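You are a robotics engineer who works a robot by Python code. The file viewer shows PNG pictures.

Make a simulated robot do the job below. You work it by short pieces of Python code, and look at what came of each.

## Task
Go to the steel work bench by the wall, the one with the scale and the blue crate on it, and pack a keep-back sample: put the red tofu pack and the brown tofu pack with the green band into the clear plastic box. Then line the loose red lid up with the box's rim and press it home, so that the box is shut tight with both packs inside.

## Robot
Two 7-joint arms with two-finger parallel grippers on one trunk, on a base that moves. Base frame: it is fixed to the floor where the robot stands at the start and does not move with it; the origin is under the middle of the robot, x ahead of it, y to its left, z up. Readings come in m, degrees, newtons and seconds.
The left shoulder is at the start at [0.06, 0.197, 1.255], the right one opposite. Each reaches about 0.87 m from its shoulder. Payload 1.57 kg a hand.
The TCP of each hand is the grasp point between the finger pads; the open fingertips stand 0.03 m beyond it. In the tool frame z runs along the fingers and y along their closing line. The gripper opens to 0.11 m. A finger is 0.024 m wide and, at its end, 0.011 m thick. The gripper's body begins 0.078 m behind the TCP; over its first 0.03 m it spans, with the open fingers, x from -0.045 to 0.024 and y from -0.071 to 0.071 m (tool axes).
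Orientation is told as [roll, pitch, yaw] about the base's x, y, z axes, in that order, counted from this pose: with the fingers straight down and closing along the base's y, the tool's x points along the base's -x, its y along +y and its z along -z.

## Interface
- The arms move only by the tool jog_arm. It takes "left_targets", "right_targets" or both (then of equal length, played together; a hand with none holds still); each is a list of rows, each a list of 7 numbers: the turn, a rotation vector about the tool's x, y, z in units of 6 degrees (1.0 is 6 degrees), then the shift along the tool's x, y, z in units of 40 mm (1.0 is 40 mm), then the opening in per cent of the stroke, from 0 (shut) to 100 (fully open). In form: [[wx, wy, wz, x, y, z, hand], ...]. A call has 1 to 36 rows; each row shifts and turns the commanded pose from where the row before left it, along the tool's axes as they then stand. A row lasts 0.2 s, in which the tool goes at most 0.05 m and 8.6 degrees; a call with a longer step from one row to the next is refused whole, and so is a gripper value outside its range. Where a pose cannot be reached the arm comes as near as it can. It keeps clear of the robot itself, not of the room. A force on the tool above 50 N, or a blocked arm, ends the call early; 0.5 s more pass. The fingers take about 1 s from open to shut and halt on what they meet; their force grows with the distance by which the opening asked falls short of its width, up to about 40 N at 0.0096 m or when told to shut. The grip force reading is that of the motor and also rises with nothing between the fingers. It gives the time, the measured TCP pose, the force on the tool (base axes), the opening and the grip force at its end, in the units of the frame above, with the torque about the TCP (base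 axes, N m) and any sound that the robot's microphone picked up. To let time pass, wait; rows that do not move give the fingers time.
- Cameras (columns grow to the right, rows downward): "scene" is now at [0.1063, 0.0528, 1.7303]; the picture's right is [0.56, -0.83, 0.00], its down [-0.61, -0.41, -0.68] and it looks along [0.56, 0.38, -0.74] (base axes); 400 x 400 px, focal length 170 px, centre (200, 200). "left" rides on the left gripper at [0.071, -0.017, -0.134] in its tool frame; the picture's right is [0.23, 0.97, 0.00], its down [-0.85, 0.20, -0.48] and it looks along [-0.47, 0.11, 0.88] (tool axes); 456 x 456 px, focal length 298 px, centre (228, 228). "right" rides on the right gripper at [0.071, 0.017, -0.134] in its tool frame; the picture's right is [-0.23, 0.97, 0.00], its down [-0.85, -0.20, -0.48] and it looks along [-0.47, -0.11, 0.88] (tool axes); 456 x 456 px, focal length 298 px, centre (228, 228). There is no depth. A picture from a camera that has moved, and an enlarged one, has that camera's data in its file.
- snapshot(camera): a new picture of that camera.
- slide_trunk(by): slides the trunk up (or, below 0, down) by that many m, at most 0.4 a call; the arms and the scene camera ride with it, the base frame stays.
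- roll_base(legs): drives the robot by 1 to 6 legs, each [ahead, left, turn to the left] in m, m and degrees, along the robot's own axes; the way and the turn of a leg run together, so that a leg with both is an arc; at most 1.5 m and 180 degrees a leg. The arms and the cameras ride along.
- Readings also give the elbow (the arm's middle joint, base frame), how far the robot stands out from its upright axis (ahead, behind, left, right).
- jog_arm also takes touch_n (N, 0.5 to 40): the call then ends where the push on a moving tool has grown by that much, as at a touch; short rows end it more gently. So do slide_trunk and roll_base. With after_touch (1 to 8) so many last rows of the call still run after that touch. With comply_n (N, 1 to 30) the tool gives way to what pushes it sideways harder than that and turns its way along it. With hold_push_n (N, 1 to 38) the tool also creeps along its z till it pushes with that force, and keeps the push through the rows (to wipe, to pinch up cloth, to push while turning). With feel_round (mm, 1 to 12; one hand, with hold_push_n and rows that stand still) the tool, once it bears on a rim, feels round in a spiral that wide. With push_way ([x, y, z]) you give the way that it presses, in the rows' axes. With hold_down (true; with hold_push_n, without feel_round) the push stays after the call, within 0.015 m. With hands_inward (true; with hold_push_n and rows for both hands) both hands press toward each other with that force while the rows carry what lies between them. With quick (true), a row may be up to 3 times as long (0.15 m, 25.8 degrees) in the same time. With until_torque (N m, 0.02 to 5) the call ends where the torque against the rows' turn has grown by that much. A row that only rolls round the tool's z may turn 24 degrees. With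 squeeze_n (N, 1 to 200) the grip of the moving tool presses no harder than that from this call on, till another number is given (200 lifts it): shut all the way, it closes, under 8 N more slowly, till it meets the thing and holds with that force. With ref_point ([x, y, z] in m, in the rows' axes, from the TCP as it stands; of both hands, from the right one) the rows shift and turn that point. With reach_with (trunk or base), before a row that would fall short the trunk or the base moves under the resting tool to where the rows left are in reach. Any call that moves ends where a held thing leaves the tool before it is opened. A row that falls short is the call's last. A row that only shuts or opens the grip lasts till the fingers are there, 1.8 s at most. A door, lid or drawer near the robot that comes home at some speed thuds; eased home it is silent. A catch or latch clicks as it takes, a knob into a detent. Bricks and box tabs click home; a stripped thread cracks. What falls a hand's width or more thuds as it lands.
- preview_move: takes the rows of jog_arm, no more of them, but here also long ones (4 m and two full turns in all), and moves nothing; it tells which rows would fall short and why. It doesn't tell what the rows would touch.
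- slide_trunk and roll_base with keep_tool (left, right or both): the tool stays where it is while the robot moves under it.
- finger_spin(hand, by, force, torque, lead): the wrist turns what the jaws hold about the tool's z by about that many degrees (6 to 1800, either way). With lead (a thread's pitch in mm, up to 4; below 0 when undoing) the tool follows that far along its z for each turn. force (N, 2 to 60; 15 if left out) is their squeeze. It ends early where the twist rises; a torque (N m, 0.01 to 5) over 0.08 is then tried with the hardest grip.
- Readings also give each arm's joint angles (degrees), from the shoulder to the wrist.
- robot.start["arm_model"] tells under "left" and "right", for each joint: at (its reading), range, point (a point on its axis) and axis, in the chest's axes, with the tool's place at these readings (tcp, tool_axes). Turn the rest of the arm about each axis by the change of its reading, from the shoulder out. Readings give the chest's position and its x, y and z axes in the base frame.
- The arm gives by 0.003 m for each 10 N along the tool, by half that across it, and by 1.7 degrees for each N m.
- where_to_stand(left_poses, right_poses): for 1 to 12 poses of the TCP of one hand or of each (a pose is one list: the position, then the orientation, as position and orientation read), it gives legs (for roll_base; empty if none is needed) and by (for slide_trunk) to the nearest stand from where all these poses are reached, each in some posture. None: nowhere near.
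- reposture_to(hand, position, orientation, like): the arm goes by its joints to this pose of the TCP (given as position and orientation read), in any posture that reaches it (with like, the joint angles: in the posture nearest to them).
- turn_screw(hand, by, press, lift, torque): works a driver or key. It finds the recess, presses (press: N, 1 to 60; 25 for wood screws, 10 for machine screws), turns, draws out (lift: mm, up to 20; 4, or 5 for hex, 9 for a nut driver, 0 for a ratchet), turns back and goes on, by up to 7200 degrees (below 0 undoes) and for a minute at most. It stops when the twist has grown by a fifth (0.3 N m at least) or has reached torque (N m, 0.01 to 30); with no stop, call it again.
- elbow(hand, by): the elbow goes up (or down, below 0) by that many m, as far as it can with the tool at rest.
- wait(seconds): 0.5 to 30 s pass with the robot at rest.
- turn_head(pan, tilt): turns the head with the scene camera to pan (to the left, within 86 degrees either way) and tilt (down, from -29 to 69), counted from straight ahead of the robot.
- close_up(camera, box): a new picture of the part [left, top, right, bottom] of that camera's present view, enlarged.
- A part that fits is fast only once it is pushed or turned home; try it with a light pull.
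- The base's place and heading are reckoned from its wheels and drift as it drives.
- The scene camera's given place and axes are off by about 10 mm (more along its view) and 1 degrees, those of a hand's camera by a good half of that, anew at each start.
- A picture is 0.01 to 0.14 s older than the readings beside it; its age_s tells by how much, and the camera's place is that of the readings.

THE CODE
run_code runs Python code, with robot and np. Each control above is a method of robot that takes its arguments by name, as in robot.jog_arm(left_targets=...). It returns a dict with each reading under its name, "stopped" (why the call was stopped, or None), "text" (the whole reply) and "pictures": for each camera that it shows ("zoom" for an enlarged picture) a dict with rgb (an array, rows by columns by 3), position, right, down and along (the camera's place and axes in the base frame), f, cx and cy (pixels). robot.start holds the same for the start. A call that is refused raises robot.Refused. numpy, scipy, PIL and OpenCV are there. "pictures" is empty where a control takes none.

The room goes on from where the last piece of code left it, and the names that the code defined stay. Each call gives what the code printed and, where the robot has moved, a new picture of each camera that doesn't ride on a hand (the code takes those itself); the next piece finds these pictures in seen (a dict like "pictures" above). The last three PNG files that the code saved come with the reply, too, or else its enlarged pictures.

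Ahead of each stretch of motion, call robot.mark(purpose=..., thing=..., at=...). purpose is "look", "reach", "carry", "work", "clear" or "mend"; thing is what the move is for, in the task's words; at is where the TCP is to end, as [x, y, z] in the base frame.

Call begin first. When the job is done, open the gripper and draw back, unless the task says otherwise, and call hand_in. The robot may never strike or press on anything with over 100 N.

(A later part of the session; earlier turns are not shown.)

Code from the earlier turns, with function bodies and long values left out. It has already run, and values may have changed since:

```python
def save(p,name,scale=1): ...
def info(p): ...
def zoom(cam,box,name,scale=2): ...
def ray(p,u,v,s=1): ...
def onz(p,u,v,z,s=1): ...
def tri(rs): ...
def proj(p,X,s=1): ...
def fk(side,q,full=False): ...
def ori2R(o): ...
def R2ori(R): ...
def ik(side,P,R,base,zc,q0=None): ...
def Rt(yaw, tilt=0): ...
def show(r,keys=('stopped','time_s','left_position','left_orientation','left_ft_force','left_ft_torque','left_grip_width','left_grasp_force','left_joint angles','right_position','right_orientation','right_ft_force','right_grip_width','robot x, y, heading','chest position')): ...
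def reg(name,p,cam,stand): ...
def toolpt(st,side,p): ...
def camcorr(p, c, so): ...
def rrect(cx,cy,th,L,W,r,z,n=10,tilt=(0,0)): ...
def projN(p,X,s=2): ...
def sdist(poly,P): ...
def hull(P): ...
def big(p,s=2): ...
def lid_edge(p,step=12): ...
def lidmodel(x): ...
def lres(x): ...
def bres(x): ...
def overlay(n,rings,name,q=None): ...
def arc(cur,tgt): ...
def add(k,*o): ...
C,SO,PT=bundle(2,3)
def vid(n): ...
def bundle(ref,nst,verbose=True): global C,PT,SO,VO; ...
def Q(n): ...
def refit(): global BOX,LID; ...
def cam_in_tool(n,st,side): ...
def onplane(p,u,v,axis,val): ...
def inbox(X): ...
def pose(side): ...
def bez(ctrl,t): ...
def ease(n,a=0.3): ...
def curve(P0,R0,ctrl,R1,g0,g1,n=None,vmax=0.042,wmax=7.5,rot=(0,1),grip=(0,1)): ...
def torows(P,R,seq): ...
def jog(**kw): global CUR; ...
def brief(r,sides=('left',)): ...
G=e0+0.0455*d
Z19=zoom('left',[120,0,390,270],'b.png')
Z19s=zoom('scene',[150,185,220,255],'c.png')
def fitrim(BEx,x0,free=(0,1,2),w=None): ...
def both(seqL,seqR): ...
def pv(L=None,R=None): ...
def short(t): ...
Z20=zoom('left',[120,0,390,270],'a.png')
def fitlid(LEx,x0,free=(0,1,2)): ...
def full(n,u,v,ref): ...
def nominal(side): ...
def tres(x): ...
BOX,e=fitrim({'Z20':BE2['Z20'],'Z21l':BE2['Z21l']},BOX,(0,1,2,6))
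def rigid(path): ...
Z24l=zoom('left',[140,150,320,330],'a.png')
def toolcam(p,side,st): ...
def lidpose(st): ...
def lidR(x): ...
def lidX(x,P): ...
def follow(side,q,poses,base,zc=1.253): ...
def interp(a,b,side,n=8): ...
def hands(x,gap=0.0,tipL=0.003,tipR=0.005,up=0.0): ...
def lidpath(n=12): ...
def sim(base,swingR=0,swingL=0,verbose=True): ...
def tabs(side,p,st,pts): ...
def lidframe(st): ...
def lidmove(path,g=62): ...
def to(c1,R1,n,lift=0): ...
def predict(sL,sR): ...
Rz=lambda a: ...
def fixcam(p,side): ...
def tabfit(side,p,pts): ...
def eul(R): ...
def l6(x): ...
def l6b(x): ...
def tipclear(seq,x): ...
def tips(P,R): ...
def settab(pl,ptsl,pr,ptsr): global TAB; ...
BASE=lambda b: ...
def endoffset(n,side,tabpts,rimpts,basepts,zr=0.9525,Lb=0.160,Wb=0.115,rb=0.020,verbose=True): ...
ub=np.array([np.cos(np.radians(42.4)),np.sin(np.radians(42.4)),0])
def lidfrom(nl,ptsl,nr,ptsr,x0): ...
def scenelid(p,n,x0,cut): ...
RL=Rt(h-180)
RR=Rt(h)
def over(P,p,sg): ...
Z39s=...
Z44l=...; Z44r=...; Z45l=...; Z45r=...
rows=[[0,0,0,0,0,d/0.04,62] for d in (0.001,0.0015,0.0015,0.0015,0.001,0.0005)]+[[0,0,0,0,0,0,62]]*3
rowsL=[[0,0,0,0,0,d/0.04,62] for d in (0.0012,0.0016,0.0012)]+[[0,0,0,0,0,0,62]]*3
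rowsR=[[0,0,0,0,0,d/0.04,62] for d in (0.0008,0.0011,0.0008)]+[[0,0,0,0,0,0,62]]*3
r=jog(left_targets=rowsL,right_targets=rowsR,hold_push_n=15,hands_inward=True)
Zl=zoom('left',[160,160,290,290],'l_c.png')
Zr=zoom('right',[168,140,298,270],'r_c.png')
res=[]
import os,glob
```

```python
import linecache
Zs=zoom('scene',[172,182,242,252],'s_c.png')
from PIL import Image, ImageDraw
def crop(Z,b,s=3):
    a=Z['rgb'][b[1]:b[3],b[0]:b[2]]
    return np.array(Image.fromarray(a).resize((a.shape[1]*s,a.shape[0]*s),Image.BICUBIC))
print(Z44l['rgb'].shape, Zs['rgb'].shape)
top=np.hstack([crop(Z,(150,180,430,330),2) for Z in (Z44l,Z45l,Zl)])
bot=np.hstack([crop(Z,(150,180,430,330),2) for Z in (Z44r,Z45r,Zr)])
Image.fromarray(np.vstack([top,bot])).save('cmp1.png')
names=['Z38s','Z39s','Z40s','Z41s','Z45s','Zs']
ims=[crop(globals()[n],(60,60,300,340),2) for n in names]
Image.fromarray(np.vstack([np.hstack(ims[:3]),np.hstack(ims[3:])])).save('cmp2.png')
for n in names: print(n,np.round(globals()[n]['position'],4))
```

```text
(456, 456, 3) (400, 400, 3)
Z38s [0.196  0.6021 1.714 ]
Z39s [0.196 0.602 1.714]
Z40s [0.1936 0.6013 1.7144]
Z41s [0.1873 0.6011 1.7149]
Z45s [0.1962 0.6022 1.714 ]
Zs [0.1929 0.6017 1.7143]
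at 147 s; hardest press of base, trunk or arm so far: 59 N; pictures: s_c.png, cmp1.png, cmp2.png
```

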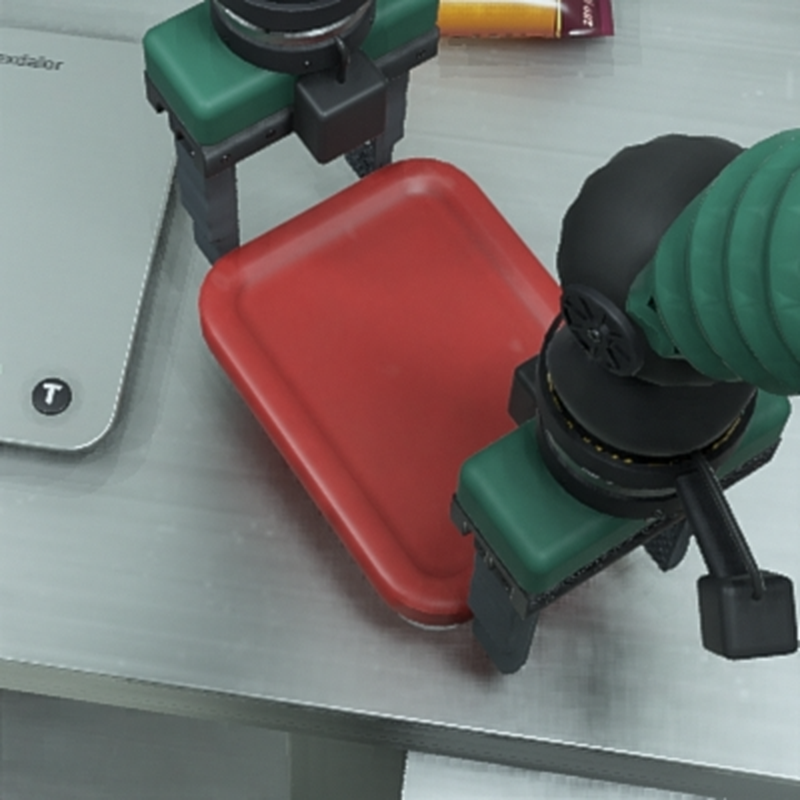

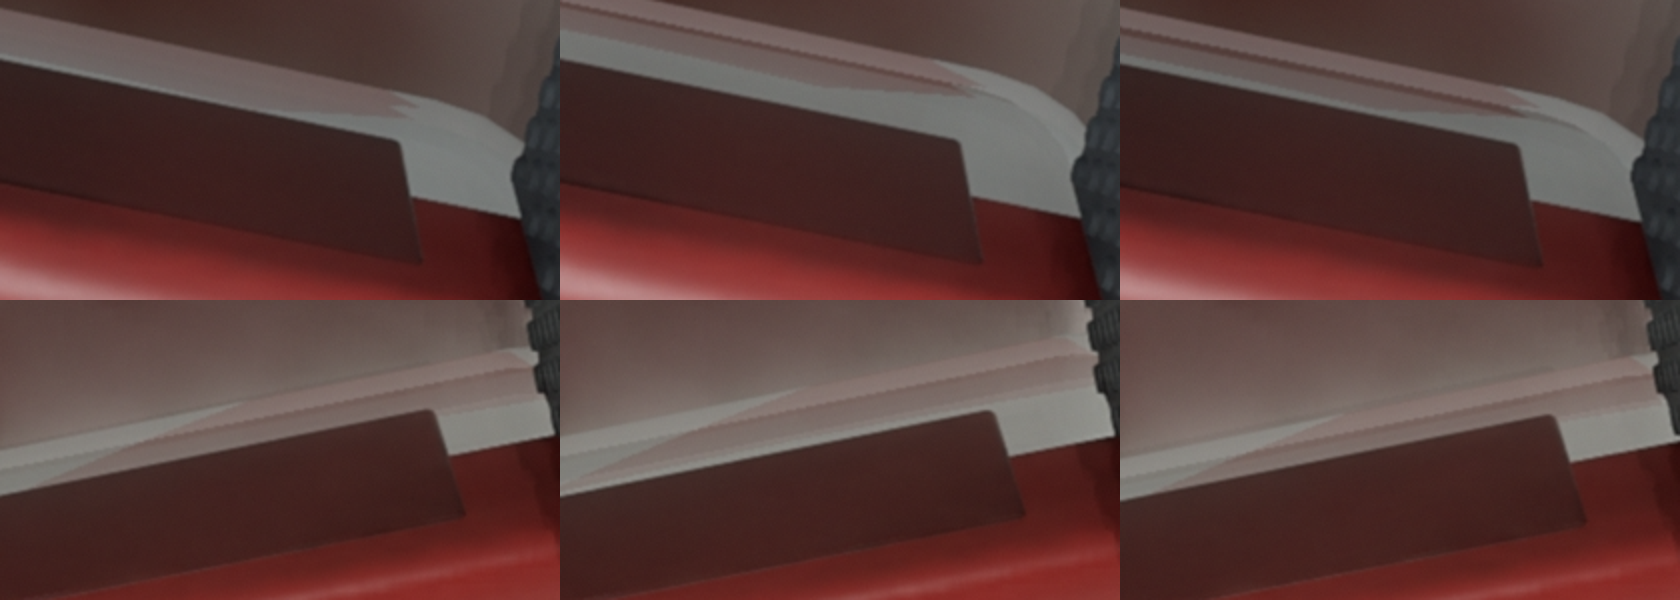

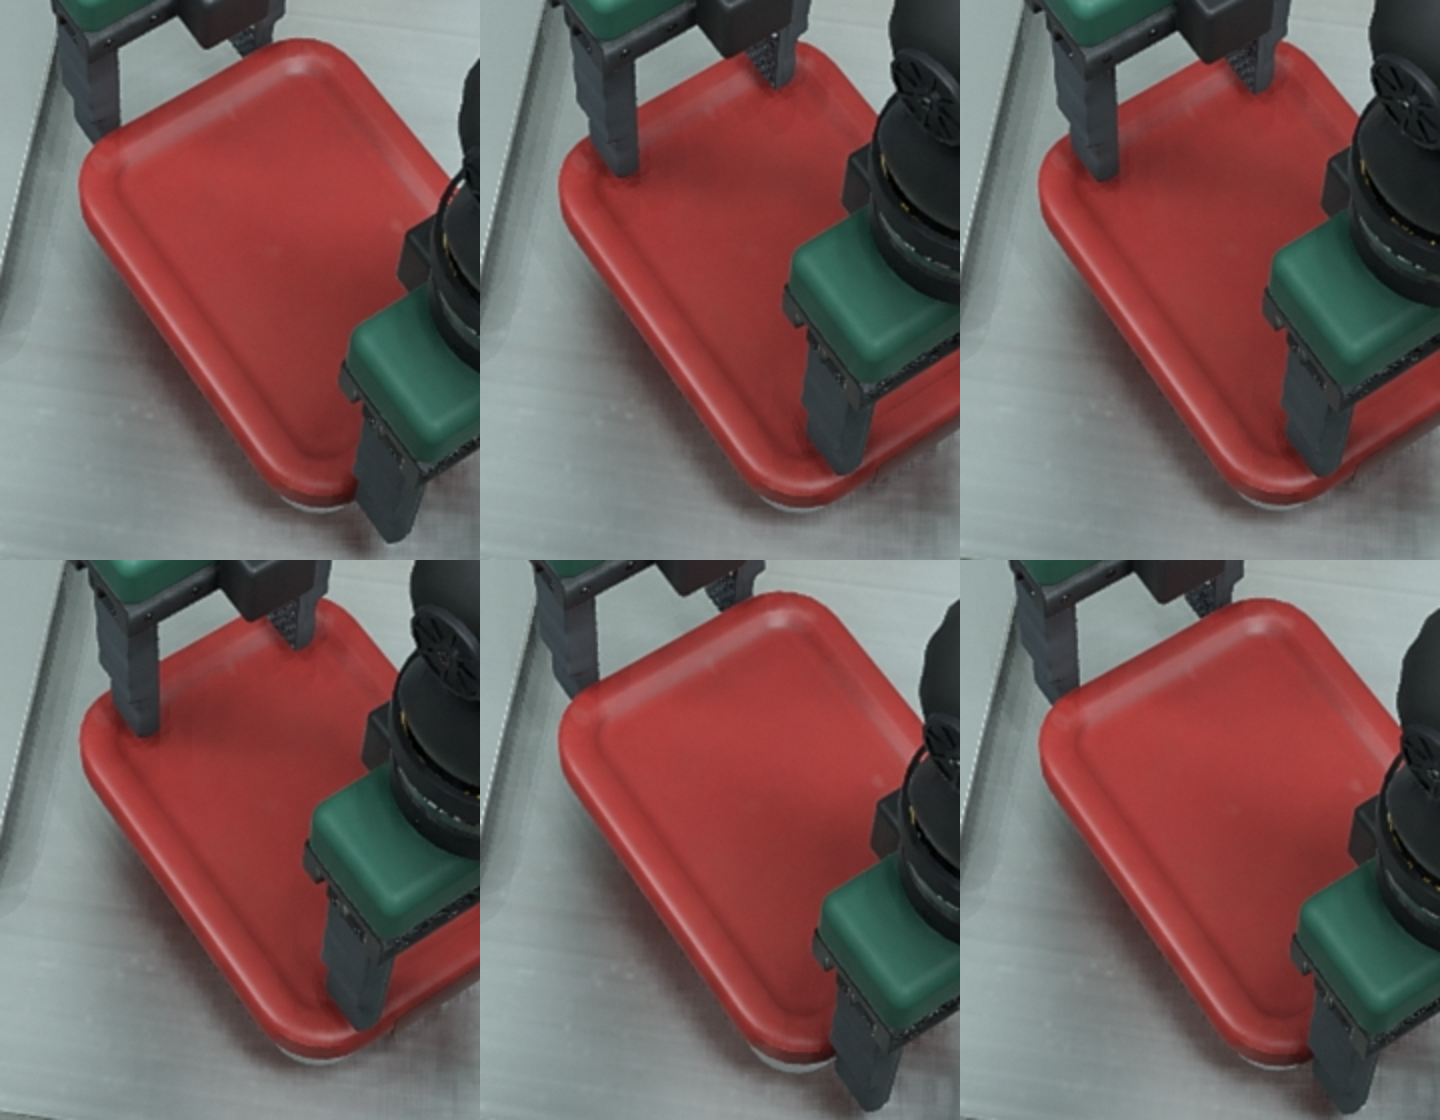

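```python
import cv2
from scipy import ndimage as ndi
def shift(A,B,b):
    a=A['rgb'].astype(np.float32); c=B['rgb'].astype(np.float32)
    fa=(a[...,0]-a[...,1]); fc=(c[...,0]-c[...,1])
    if b[4]=='g': fa=a.mean(2); fc=c.mean(2)
    fa=ndi.gaussian_filter(fa,1); fc=ndi.gaussian_filter(fc,1)
    T=fa[b[1]:b[3],b[0]:b[2]]; best=None
    yy,xx=np.mgrid[b[1]:b[3],b[0]:b[2]]
    from scipy.optimize import minimize
    def f(p):
        W=ndi.map_coordinates(fc,[yy+p[1],xx+p[0]],order=1)
        return -np.corrcoef(T.ravel(),W.ravel())[0,1]
    o=minimize(f,[0.1,0.1],method='Nelder-Mead',options=dict(initial_simplex=[[0,0],[1,0],[0,1]],xatol=0.01))
    return np.round(o.x,2)
regs={'scaleT':(10,182,45,215,'g'),'lid far-left corner':(92,140,112,175,'r'),'lid near corner':(180,285,218,318,'r'),'box foot':(198,307,225,320,'g')}
for n in ['Z37s','Z38s','Z40s','Z41s','Z45s','Zs']:
    print(n,{k:shift(Z39s,globals()[n],b).tolist() for k,b in regs.items()})
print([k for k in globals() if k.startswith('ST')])
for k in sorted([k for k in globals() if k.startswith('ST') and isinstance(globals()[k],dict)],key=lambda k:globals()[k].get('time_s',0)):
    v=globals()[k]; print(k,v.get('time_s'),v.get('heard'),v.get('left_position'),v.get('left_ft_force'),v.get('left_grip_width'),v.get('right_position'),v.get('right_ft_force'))
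```

```text
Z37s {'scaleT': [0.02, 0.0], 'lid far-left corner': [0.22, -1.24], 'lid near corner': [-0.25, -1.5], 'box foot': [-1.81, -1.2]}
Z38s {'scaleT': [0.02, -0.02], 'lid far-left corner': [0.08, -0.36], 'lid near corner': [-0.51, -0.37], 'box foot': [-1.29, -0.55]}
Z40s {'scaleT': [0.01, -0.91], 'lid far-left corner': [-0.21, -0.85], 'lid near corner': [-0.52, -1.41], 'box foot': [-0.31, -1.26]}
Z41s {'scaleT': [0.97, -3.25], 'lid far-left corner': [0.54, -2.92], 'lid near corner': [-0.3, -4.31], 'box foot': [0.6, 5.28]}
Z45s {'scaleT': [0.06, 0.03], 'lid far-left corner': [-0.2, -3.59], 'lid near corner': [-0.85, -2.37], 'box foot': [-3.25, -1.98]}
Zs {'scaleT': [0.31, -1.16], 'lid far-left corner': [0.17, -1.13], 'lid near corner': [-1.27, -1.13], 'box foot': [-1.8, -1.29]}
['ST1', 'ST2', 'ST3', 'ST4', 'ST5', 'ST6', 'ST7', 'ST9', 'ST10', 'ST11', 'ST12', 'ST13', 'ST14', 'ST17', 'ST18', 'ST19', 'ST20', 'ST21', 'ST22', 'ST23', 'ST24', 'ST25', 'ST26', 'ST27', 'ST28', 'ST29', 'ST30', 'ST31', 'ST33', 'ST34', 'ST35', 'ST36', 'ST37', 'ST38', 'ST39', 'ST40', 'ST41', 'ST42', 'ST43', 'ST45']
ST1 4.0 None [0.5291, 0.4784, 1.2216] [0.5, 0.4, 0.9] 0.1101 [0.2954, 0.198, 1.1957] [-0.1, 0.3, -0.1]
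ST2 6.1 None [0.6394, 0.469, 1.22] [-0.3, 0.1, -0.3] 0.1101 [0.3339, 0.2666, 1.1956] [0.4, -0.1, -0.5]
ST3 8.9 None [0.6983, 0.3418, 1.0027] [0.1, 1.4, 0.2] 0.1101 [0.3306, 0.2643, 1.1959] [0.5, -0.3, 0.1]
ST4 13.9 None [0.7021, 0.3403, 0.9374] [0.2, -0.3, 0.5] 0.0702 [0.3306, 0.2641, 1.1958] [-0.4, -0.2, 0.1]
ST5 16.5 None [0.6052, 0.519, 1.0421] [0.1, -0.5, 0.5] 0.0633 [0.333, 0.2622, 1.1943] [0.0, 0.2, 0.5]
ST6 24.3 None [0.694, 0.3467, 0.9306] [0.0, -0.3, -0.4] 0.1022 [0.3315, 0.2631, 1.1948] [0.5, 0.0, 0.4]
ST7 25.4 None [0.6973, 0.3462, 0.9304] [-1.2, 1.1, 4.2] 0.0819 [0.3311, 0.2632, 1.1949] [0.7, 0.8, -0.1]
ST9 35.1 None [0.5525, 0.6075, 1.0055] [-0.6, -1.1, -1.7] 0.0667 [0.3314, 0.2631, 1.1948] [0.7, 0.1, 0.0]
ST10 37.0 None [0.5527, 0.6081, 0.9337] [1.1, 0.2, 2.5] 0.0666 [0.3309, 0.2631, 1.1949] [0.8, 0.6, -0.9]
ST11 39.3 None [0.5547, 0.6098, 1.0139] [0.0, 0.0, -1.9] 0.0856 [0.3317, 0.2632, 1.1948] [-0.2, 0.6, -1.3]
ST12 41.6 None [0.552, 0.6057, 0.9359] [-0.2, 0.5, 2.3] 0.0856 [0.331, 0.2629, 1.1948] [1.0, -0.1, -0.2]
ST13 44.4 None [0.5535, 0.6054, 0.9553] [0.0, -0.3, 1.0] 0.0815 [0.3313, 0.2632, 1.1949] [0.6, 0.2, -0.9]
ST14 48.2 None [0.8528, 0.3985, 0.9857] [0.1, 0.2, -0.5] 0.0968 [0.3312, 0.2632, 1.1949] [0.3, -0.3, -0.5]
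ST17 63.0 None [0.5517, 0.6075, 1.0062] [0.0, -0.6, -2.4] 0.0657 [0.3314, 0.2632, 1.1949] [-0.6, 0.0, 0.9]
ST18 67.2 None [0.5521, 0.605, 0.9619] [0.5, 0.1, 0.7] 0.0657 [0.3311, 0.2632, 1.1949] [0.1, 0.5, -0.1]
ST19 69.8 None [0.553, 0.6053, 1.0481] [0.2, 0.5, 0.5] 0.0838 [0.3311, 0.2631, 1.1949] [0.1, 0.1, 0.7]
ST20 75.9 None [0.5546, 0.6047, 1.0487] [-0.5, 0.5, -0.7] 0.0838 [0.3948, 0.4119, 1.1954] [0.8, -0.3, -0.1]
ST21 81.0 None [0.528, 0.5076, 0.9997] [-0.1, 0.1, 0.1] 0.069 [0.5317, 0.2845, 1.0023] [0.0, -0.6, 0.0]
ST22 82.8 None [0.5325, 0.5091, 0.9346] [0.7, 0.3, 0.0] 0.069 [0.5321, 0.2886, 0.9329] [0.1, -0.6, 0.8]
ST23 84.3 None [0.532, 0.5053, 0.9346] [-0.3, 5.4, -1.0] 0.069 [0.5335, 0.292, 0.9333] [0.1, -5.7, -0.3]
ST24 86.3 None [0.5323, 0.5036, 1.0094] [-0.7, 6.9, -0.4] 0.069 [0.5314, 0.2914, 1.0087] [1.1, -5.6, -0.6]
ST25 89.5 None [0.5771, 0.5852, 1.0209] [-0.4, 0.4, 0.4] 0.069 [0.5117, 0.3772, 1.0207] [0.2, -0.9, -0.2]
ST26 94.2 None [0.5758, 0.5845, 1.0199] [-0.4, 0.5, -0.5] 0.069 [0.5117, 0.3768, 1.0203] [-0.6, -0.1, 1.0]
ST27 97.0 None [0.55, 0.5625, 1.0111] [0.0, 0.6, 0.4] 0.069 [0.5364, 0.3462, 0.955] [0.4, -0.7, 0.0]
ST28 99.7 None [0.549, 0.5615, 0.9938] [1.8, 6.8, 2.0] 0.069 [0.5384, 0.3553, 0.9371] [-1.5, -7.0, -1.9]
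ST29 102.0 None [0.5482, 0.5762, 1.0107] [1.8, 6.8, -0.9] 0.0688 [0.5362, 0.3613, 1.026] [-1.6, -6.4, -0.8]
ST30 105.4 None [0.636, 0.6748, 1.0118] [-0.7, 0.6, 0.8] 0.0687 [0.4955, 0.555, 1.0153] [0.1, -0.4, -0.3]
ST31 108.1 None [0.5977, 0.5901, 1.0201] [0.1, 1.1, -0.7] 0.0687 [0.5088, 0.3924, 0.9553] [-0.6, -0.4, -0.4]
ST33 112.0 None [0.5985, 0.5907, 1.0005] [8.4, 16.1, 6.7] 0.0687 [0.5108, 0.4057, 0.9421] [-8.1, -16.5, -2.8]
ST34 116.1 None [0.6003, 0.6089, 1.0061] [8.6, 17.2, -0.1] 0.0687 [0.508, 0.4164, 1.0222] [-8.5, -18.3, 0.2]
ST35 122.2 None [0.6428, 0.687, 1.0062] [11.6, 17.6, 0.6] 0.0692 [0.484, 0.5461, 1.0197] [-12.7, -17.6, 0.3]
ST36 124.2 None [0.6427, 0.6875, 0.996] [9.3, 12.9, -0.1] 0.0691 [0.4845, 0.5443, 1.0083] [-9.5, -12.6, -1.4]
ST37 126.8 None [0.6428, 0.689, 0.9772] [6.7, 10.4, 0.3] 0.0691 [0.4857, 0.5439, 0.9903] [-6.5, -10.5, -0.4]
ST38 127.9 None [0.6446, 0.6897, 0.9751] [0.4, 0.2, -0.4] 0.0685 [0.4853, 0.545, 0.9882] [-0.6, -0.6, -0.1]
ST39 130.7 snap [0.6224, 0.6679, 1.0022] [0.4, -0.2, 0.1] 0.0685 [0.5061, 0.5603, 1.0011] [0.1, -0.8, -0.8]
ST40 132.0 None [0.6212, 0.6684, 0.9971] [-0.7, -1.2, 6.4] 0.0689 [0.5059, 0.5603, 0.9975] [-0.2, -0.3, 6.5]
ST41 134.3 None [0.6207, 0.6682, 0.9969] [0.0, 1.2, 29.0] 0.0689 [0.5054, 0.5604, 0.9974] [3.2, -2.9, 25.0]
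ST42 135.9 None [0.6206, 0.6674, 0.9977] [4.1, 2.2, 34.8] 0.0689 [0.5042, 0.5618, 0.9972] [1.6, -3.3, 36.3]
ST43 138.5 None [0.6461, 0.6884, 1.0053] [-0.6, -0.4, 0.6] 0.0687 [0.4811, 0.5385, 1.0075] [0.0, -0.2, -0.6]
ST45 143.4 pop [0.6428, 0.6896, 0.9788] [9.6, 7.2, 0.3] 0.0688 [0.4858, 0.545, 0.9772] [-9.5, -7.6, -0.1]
at 147 s; hardest press of base, trunk or arm so far: 59 N; pictures: none, as the robot has not moved
```

```python
PL,R_L=pose('left'); PR,R_R=pose('right')
cl2=np.array([0.5646,0.6172,0])
pL=cl2+0.079*ub+[0,0,1.002]; pR=cl2-0.079*ub+[0,0,1.002]
cL=PL-ub*0.003-[0,0,0.0024]; cR=PR+ub*0.003-[0,0,0.0024]   # commanded poses, estimated from the preload
def over2(P,p,sg):
    return [P+sg*ub*0.016+[0,0,0.002],np.r_[(P+sg*ub*0.014)[:2],1.018],np.r_[(P-sg*ub*0.002)[:2],1.024],np.r_[p[:2],1.018],p]
sL=curve(cL,R_L,over2(cL,pL,1),RL,62,62,n=10); sR=curve(cR,R_R,over2(cR,pR,-1),RR,62,62,n=10)
X=np.array([0.5647,0.617,0.9474,42.3,0,0])
print([round(tipclear([s_],X),4) for s_ in sL]); print([round(tipclear([s_],X),4) for s_ in sR])
for s_ in sL: print(round((s_[0]-cL)@ub,4),round(s_[0][2],4))
kw=dict(left_targets=torows(cL,R_L,sL),right_targets=torows(cR,R_R,sR))
t=robot.preview_move(**kw)['text']; print(t)
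```

```text
[np.float64(0.0001), np.float64(0.0043), np.float64(0.0068), np.float64(0.0061), np.float64(0.0096), np.float64(0.0169), np.float64(0.0179), np.float64(0.0129), np.float64(0.0072), np.float64(0.0046)]
[np.float64(-0.0011), np.float64(0.0031), np.float64(0.0056), np.float64(0.0051), np.float64(0.0087), np.float64(0.0165), np.float64(0.0179), np.float64(0.0129), np.float64(0.0072), np.float64(0.0046)]
0.0025 0.9721
0.0067 0.9767
0.0093 0.9858
0.0087 0.9968
0.0047 1.0071
-0.0034 1.0144
-0.0142 1.0153
-0.0222 1.0103
-0.0249 1.0046
-0.0251 1.002
every row is in reach
at 147 s; hardest press of base, trunk or arm so far: 59 N; pictures: scene
```

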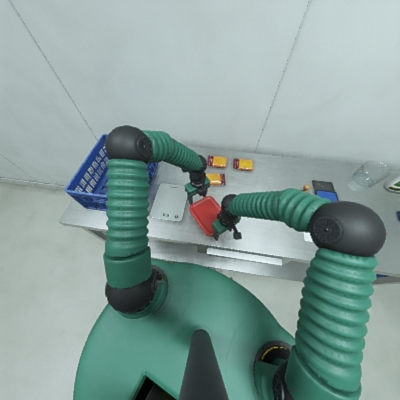

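```python
def path(c,R0,p,R1,sg):
    a=c+sg*ub*0.0045+[0,0,0.0008]
    ctrl=[a+sg*ub*0.009+[0,0,0.003],np.r_[(a+sg*ub*0.009)[:2],1.018],np.r_[(a-sg*ub*0.006)[:2],1.024],np.r_[p[:2],1.018],p]
    return [(a,R0,62)]+curve(a,R0,ctrl,R1,62,62,n=9)
sL=path(cL,R_L,pL,RL,1); sR=path(cR,R_R,pR,RR,-1)
print([round(float(tipclear([s_],X)),4) for s_ in sL]); print([round(float(tipclear([s_],X)),4) for s_ in sR])
kw=dict(left_targets=torows(cL,R_L,sL),right_targets=torows(cR,R_R,sR))
robot.mark(purpose='reach',thing='red lid',at=pR.tolist())
r=jog(**kw); brief(r,('left','right')); ST48=r
print('heard',r.get('heard'))
Z48l=zoom('left',[130,130,320,320],'a.png')
Z48r=zoom('right',[135,120,325,310],'b.png')
Z48s=zoom('scene',[172,182,242,252],'c.png')
print({k:shift(Z39s,Z48s,b).tolist() for k,b in regs.items()})
```

```text
[0.0021, 0.0043, 0.0066, 0.0068, 0.0058, 0.0152, 0.0184, 0.0139, 0.0076, 0.0046]
[0.0009, 0.0031, 0.0054, 0.0057, 0.0049, 0.0146, 0.0184, 0.014, 0.0076, 0.0046]
t 149.8 stopped None
left [0.6209, 0.6699, 1.0015] [-0.2, -0.6, -137.8] F [0.0, -0.6, -0.3] T [-0.01, 0.02, 0.01] w 0.0687 gf 0.0 q [30.4, 42.3, 32.1, 107.1, -33.0, 40.3, -98.7]
right [0.508, 0.5647, 1.0028] [-0.1, -0.1, 42.2] F [0.2, -0.4, 0.2] T [-0.02, -0.02, 0.01] w 0.0682 gf 0.0 q [-15.2, 46.6, 34.0, 99.7, -35.4, 44.6, 6.4]
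chest [0.0914, 0.5983, 1.2523] ["left joints allow a turn about the tool's z of: [100.0, -330.0]", "right joints allow a turn about the tool's z of: [70.0, -200.0]", 'heard: snap', 'hardest press of base, trunk or arm so far: 59 N', 'stops so far: 1']
heard snap
{'scaleT': [0.09, 0.01], 'lid far-left corner': [-0.37, -0.22], 'lid near corner': [-1.42, 0.19], 'box foot': [-1.16, 0.2]}
at 150 s; hardest press of base, trunk or arm so far: 59 N; pictures: scene, a.png, b.png, c.png
```

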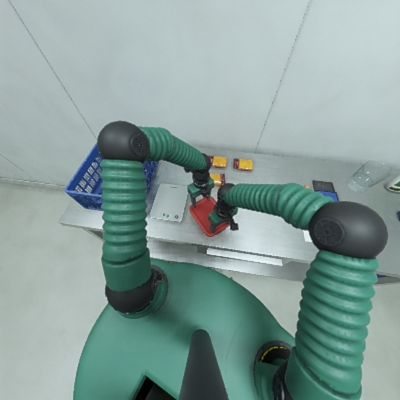

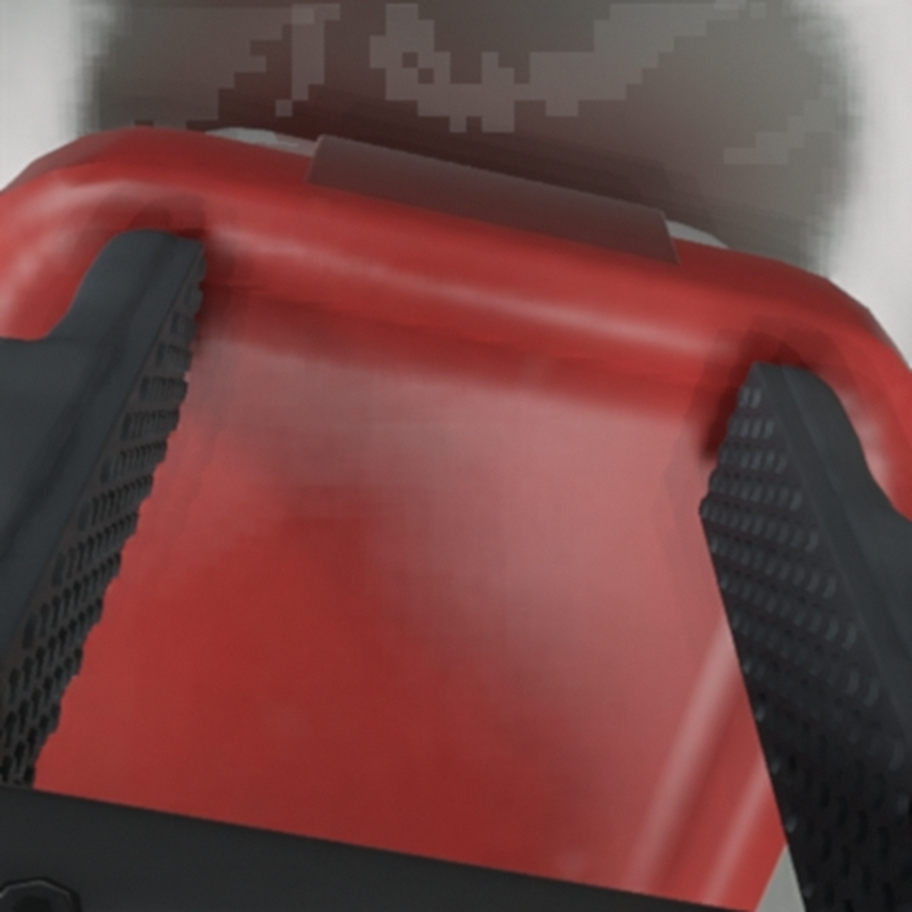

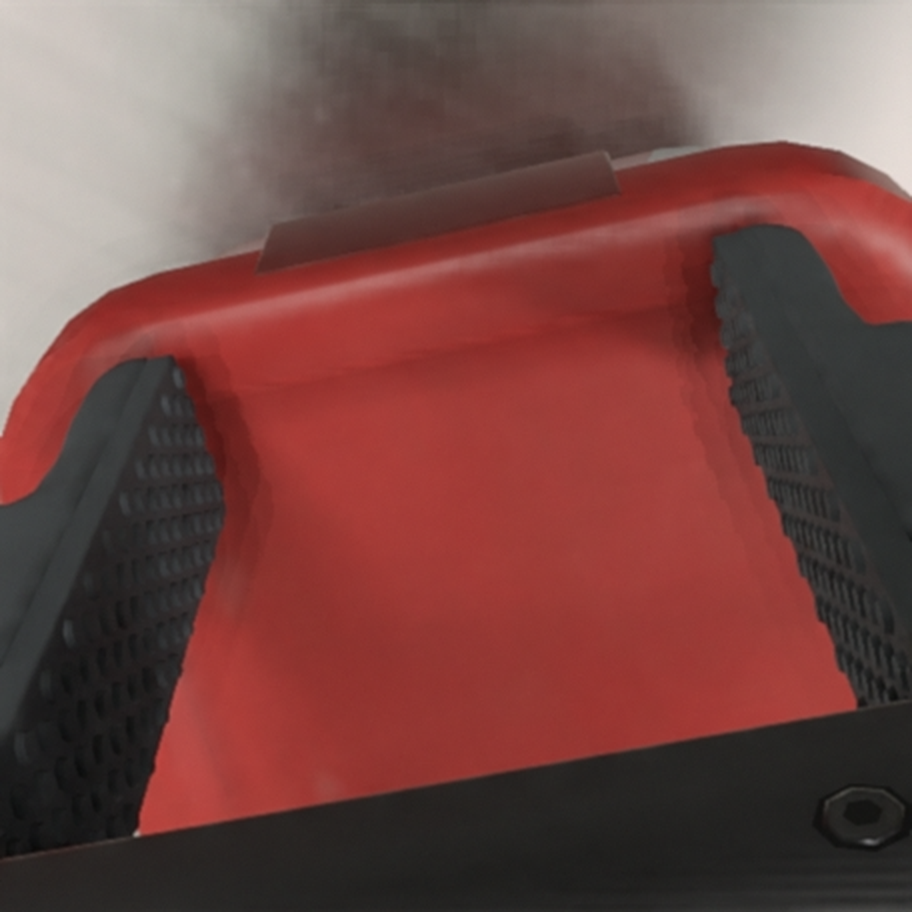

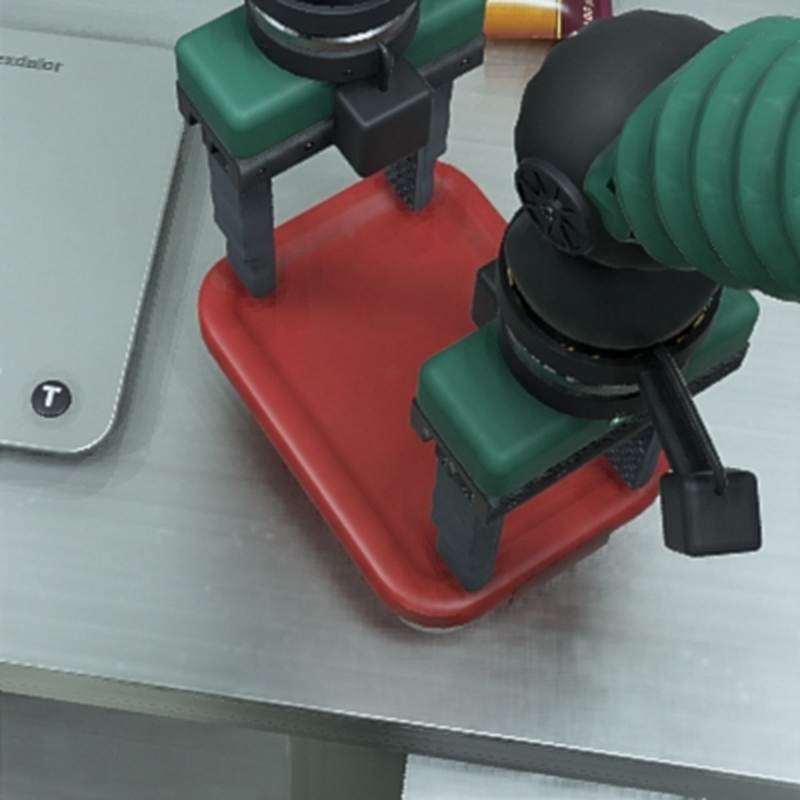

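```python
keys=sorted([k for k in linecache.cache if k.startswith('code')],key=lambda k:int(k[4:]))
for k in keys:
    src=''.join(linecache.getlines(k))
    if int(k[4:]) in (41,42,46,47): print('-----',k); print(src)
print(G,BOX); print({k:np.round(v,4).tolist() for k,v in PT.items()})
save(Z19,'a.png',2); save(Z19s,'b.png',2)
Image.fromarray(np.hstack([big(Z20),big(Z24l)])).save('c.png')
```

```text
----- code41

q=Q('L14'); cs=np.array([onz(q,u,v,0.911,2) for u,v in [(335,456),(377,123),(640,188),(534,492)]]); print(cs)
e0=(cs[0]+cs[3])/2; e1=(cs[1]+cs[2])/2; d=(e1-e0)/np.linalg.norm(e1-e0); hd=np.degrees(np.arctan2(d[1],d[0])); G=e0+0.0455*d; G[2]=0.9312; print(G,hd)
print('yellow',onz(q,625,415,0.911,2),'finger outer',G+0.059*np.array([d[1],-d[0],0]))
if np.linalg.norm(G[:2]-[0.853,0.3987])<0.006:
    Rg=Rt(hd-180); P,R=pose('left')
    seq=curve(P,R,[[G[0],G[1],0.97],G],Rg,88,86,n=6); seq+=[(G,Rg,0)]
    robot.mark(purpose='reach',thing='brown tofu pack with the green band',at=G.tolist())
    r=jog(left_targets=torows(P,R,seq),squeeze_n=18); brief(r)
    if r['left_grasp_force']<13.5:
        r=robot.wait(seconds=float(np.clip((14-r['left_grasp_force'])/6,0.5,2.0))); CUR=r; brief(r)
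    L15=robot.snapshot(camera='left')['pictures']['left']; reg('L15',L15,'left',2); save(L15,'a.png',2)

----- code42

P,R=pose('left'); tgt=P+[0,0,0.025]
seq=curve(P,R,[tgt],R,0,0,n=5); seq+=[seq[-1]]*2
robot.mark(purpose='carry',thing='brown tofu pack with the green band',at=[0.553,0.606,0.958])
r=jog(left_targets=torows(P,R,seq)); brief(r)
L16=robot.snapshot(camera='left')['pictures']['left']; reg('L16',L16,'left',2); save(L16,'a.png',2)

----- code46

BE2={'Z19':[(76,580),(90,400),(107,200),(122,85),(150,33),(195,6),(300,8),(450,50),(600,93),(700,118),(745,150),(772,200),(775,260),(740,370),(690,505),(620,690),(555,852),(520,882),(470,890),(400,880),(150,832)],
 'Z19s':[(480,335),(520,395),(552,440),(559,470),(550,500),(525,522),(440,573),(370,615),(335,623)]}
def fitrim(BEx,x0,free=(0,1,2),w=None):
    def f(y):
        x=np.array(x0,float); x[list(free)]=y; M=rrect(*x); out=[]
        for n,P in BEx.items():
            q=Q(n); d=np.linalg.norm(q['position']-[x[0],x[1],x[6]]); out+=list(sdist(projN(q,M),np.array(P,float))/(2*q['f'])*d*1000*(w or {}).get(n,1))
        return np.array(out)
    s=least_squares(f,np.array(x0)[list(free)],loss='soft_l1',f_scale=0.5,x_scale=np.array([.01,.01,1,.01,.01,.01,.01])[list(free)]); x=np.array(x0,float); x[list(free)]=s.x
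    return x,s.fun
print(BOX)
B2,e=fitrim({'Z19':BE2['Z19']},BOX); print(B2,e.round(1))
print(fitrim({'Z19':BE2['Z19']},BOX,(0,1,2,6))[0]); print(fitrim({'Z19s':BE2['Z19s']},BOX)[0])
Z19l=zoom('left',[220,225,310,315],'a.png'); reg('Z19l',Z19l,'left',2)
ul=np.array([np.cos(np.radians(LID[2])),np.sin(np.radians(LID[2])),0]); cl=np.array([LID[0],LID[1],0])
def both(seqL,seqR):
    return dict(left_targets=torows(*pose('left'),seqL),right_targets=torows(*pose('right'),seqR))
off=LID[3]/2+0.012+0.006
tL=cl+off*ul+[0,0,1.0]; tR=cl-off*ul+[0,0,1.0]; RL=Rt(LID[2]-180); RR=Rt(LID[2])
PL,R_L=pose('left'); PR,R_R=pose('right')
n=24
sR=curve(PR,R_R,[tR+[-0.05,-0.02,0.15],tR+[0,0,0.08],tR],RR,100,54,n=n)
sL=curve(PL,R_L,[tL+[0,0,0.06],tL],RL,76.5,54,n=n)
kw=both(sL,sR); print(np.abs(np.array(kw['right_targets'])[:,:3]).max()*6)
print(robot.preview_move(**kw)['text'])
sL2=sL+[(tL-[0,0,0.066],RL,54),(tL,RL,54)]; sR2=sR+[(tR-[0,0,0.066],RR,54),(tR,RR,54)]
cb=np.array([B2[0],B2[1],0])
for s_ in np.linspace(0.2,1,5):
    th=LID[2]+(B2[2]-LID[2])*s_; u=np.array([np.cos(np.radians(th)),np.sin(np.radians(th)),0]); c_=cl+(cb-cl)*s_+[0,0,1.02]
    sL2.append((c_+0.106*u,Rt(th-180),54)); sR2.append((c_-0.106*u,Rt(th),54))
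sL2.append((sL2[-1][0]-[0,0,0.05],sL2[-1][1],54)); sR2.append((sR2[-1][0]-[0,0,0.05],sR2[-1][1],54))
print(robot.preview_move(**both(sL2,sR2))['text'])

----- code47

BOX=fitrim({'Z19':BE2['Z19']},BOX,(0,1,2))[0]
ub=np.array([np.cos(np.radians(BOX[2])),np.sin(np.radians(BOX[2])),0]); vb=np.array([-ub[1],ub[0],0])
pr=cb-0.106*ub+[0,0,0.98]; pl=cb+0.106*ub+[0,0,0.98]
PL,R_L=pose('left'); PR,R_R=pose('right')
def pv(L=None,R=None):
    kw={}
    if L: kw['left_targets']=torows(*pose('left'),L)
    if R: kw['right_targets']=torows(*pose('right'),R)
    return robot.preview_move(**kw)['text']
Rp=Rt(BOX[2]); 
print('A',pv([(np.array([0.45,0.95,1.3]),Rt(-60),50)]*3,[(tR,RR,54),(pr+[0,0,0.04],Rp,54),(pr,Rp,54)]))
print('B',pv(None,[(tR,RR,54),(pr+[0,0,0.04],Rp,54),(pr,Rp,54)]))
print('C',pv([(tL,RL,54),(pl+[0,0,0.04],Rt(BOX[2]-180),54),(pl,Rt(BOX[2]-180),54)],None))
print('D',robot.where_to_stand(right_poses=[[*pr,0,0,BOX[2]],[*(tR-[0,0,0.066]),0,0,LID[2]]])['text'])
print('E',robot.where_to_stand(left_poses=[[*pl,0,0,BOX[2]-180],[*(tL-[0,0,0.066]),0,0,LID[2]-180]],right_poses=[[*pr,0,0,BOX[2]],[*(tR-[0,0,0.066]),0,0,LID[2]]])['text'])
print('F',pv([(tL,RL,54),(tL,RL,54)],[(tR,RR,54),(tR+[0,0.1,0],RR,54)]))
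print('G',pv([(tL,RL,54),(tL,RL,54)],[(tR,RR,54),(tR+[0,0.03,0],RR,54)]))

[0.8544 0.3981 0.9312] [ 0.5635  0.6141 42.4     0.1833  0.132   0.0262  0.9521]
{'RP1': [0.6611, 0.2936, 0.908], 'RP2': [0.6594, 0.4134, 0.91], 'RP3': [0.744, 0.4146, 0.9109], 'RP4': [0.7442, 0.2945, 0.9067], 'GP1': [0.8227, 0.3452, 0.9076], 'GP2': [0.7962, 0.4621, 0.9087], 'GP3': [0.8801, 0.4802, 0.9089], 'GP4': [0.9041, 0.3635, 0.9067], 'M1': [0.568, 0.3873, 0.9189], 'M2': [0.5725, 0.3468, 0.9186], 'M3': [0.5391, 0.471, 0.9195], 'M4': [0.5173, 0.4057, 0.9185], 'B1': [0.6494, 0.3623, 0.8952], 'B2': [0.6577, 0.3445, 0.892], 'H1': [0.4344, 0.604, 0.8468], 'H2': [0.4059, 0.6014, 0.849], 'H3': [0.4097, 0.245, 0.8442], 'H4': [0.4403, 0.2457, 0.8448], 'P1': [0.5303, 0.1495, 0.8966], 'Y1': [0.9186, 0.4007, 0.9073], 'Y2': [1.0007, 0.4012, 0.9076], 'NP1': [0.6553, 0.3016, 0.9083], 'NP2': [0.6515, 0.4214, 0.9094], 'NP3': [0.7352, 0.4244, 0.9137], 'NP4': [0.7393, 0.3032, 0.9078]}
at 150 s; hardest press of base, trunk or arm so far: 59 N; pictures: a.png, b.png, c.png
```

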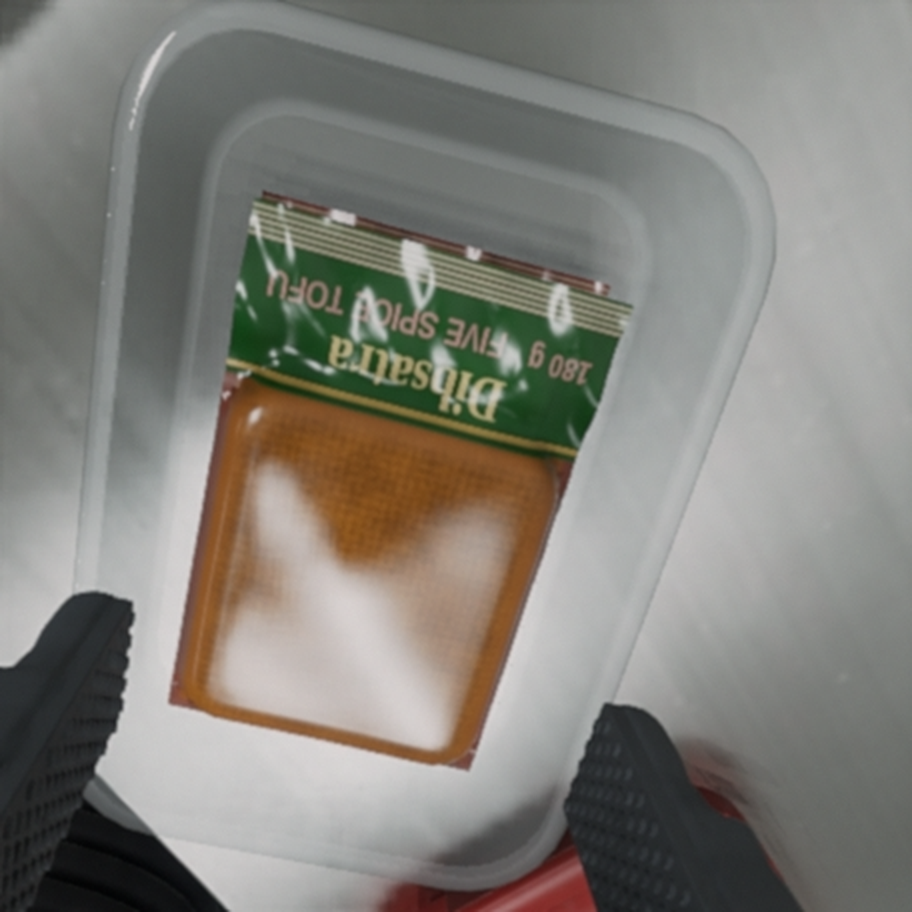

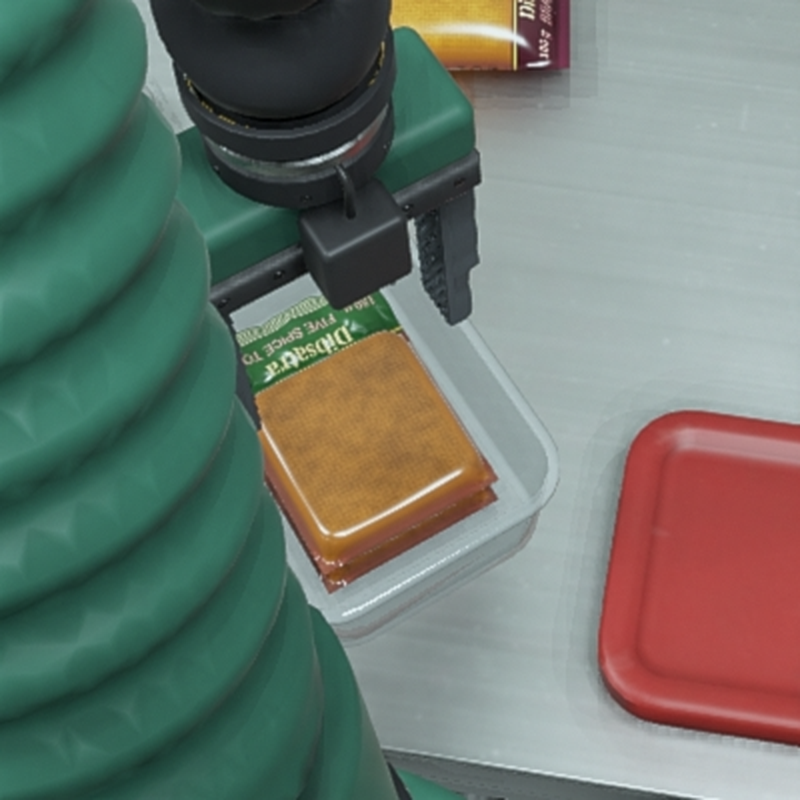

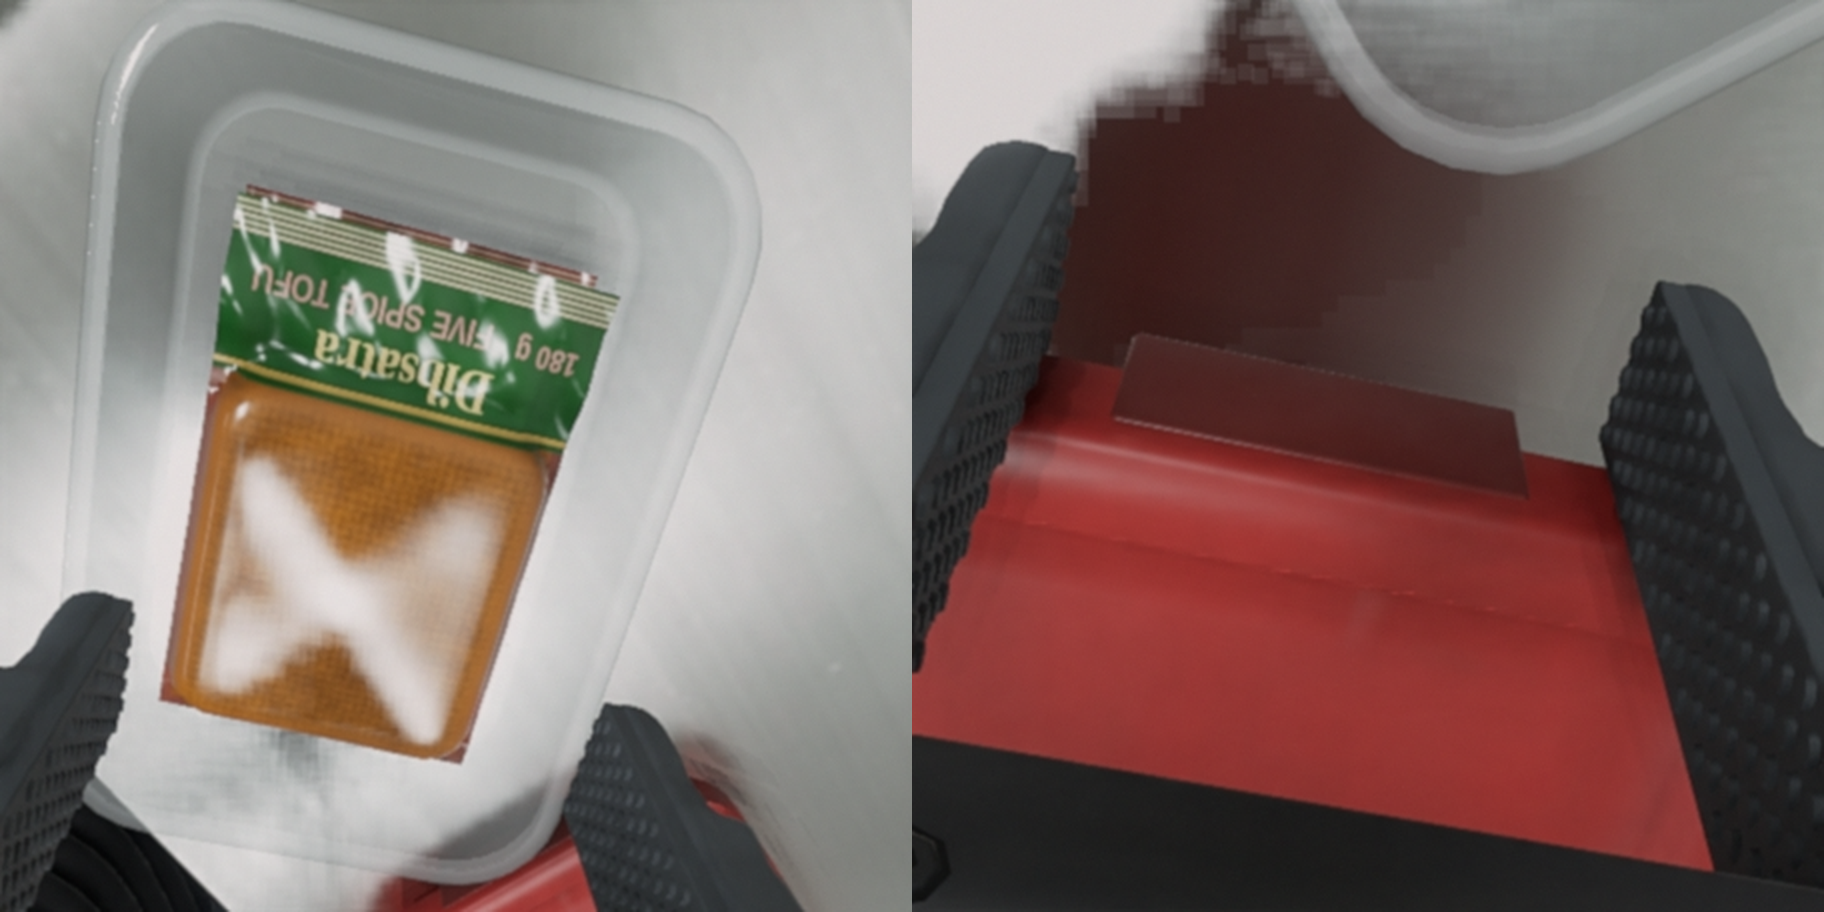

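```python
def ray(q,u,v,s=2):
    a=onz(q,u,v,0.9,s); d=a-q['position']; return np.array(q['position']),d/np.linalg.norm(d)
def tri(obs):
    A=np.zeros((3,3)); b=np.zeros(3); Rs=[]
    for n,u,v in obs:
        o,d=ray(Q(n),u,v); M=np.eye(3)-np.outer(d,d); A+=M; b+=M@o; Rs.append((o,M))
    x=np.linalg.solve(A,b); return x.round(4),[round(float(np.linalg.norm(M@(x-o))),4) for o,M in Rs]
print(tri([('Z19',170,704),('Z19s',325,572)])); print(tri([('Z19',469,770),('Z19s',497,478)]))
# size check: the pack's outline is 0.120 x 0.0835 m
for z in (0.925,0.93,0.935,0.94,0.945):
    c=np.array([onz(Q('Z19'),u,v,z,2) for u,v in [(170,704),(469,770),(634,307),(255,198)]])
    print(z,[round(float(np.linalg.norm(c[i]-c[(i+1)%4])),4) for i in range(4)])
g=np.array([PT[k] for k in ('GP1','GP2','GP3','GP4')]); print([round(float(np.linalg.norm(g[i]-g[(i+1)%4])),4) for i in range(4)])
for z in (0.908,0.911,0.914):
    cs=np.array([onz(Q('L14'),u,v,z,2) for u,v in [(335,456),(377,123),(640,188),(534,492)]]); print(z,[round(float(np.linalg.norm(cs[i]-cs[(i+1)%4])),4) for i in range(4)])
```

```text
Traceback (most recent call last):
  File "code102", line 2, in ray
    a=onz(q,u,v,0.9,s); d=a-q['position']; return np.array(q['position']),d/np.linalg.norm(d)
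  File "code3", line 7, in onz
    o,d=ray(p,u,v,s); return o+d*(z-o[2])/d[2]
        ~~~^^^^^^^^^
  File "code102", line 2, in ray
    a=onz(q,u,v,0.9,s); d=a-q['position']; return np.array(q['position']),d/np.linalg.norm(d)
  File "code3", line 7, in onz
    o,d=ray(p,u,v,s); return o+d*(z-o[2])/d[2]
        ~~~^^^^^^^^^
RecursionError: maximum recursion depth exceeded
at 150 s; hardest press of base, trunk or arm so far: 59 N; pictures: none, as the robot has not moved
```

```python
def ray(p,u,v,s=1):
    d=np.array(p['along'])+(u/s-p['cx'])/p['f']*np.array(p['right'])+(v/s-p['cy'])/p['f']*np.array(p['down'])
    return np.array(p['position'],float),d/np.linalg.norm(d)
def tri2(obs):
    A=np.zeros((3,3)); b=np.zeros(3); Rs=[]
    for n,u,v in obs:
        o,d=ray(Q(n),u,v,2); M=np.eye(3)-np.outer(d,d); A+=M; b+=M@o; Rs.append((o,M))
    x=np.linalg.solve(A,b); return x.round(4),[round(float(np.linalg.norm(M@(x-o))),4) for o,M in Rs]
print(tri2([('Z19',170,704),('Z19s',325,572)])); print(tri2([('Z19',469,770),('Z19s',497,478)]))
for z in (0.925,0.93,0.935,0.94,0.945):
    c=np.array([onz(Q('Z19'),u,v,z,2) for u,v in [(170,704),(469,770),(634,307),(255,198)]])
    print(z,[round(float(np.linalg.norm(c[i]-c[(i+1)%4])),4) for i in range(4)])
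g=np.array([PT[k] for k in ('GP1','GP2','GP3','GP4')]); print([round(float(np.linalg.norm(g[i]-g[(i+1)%4])),4) for i in range(4)])
for z in (0.908,0.911,0.914):
    cs=np.array([onz(Q('L14'),u,v,z,2) for u,v in [(335,456),(377,123),(640,188),(534,492)]]); print(z,[round(float(np.linalg.norm(cs[i]-cs[(i+1)%4])),4) for i in range(4)])
```

```text
(array([0.4908, 0.605 , 0.9378]), [0.0001, 0.0001])
(array([0.5447, 0.5427, 0.9374]), [0.0002, 0.0002])
0.925 [0.0866, 0.1254, 0.0887, 0.1259]
0.93 [0.0849, 0.1229, 0.087, 0.1235]
0.935 [0.0832, 0.1205, 0.0853, 0.121]
0.94 [0.0815, 0.118, 0.0835, 0.1185]
0.945 [0.0798, 0.1155, 0.0818, 0.116]
[0.1199, 0.0858, 0.1192, 0.0835]
0.908 [0.1192, 0.0854, 0.1185, 0.0827]
0.911 [0.1174, 0.0842, 0.1168, 0.0815]
0.914 [0.1157, 0.083, 0.1151, 0.0803]
at 150 s; hardest press of base, trunk or arm so far: 59 N; pictures: none, as the robot has not moved
```

```python
def sheet(names,fn,w=600):
    ims=[]
    for n in names:
        im=Image.fromarray(globals()[n]['rgb']).resize((w,w),Image.BICUBIC); ImageDraw.Draw(im).text((5,5),n,fill=(255,255,0)); ims.append(np.array(im))
    while len(ims)%3: ims.append(np.zeros_like(ims[0]))
    Image.fromarray(np.vstack([np.hstack(ims[i:i+3]) for i in range(0,len(ims),3)])).save(fn)
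sheet(['Z1box','Z2box','Z5b','Z1lid','Z2lid','Z20r'],'a.png')
sheet(['Z35l','Z36l','Z37l','Z35r','Z36r','Z37r'],'b.png')
sheet(['Z41l','Z41r','Z43l','Z43r','Z43s','Z25t'],'c.png')
```

```text
at 150 s; hardest press of base, trunk or arm so far: 59 N; pictures: a.png, b.png, c.png
```

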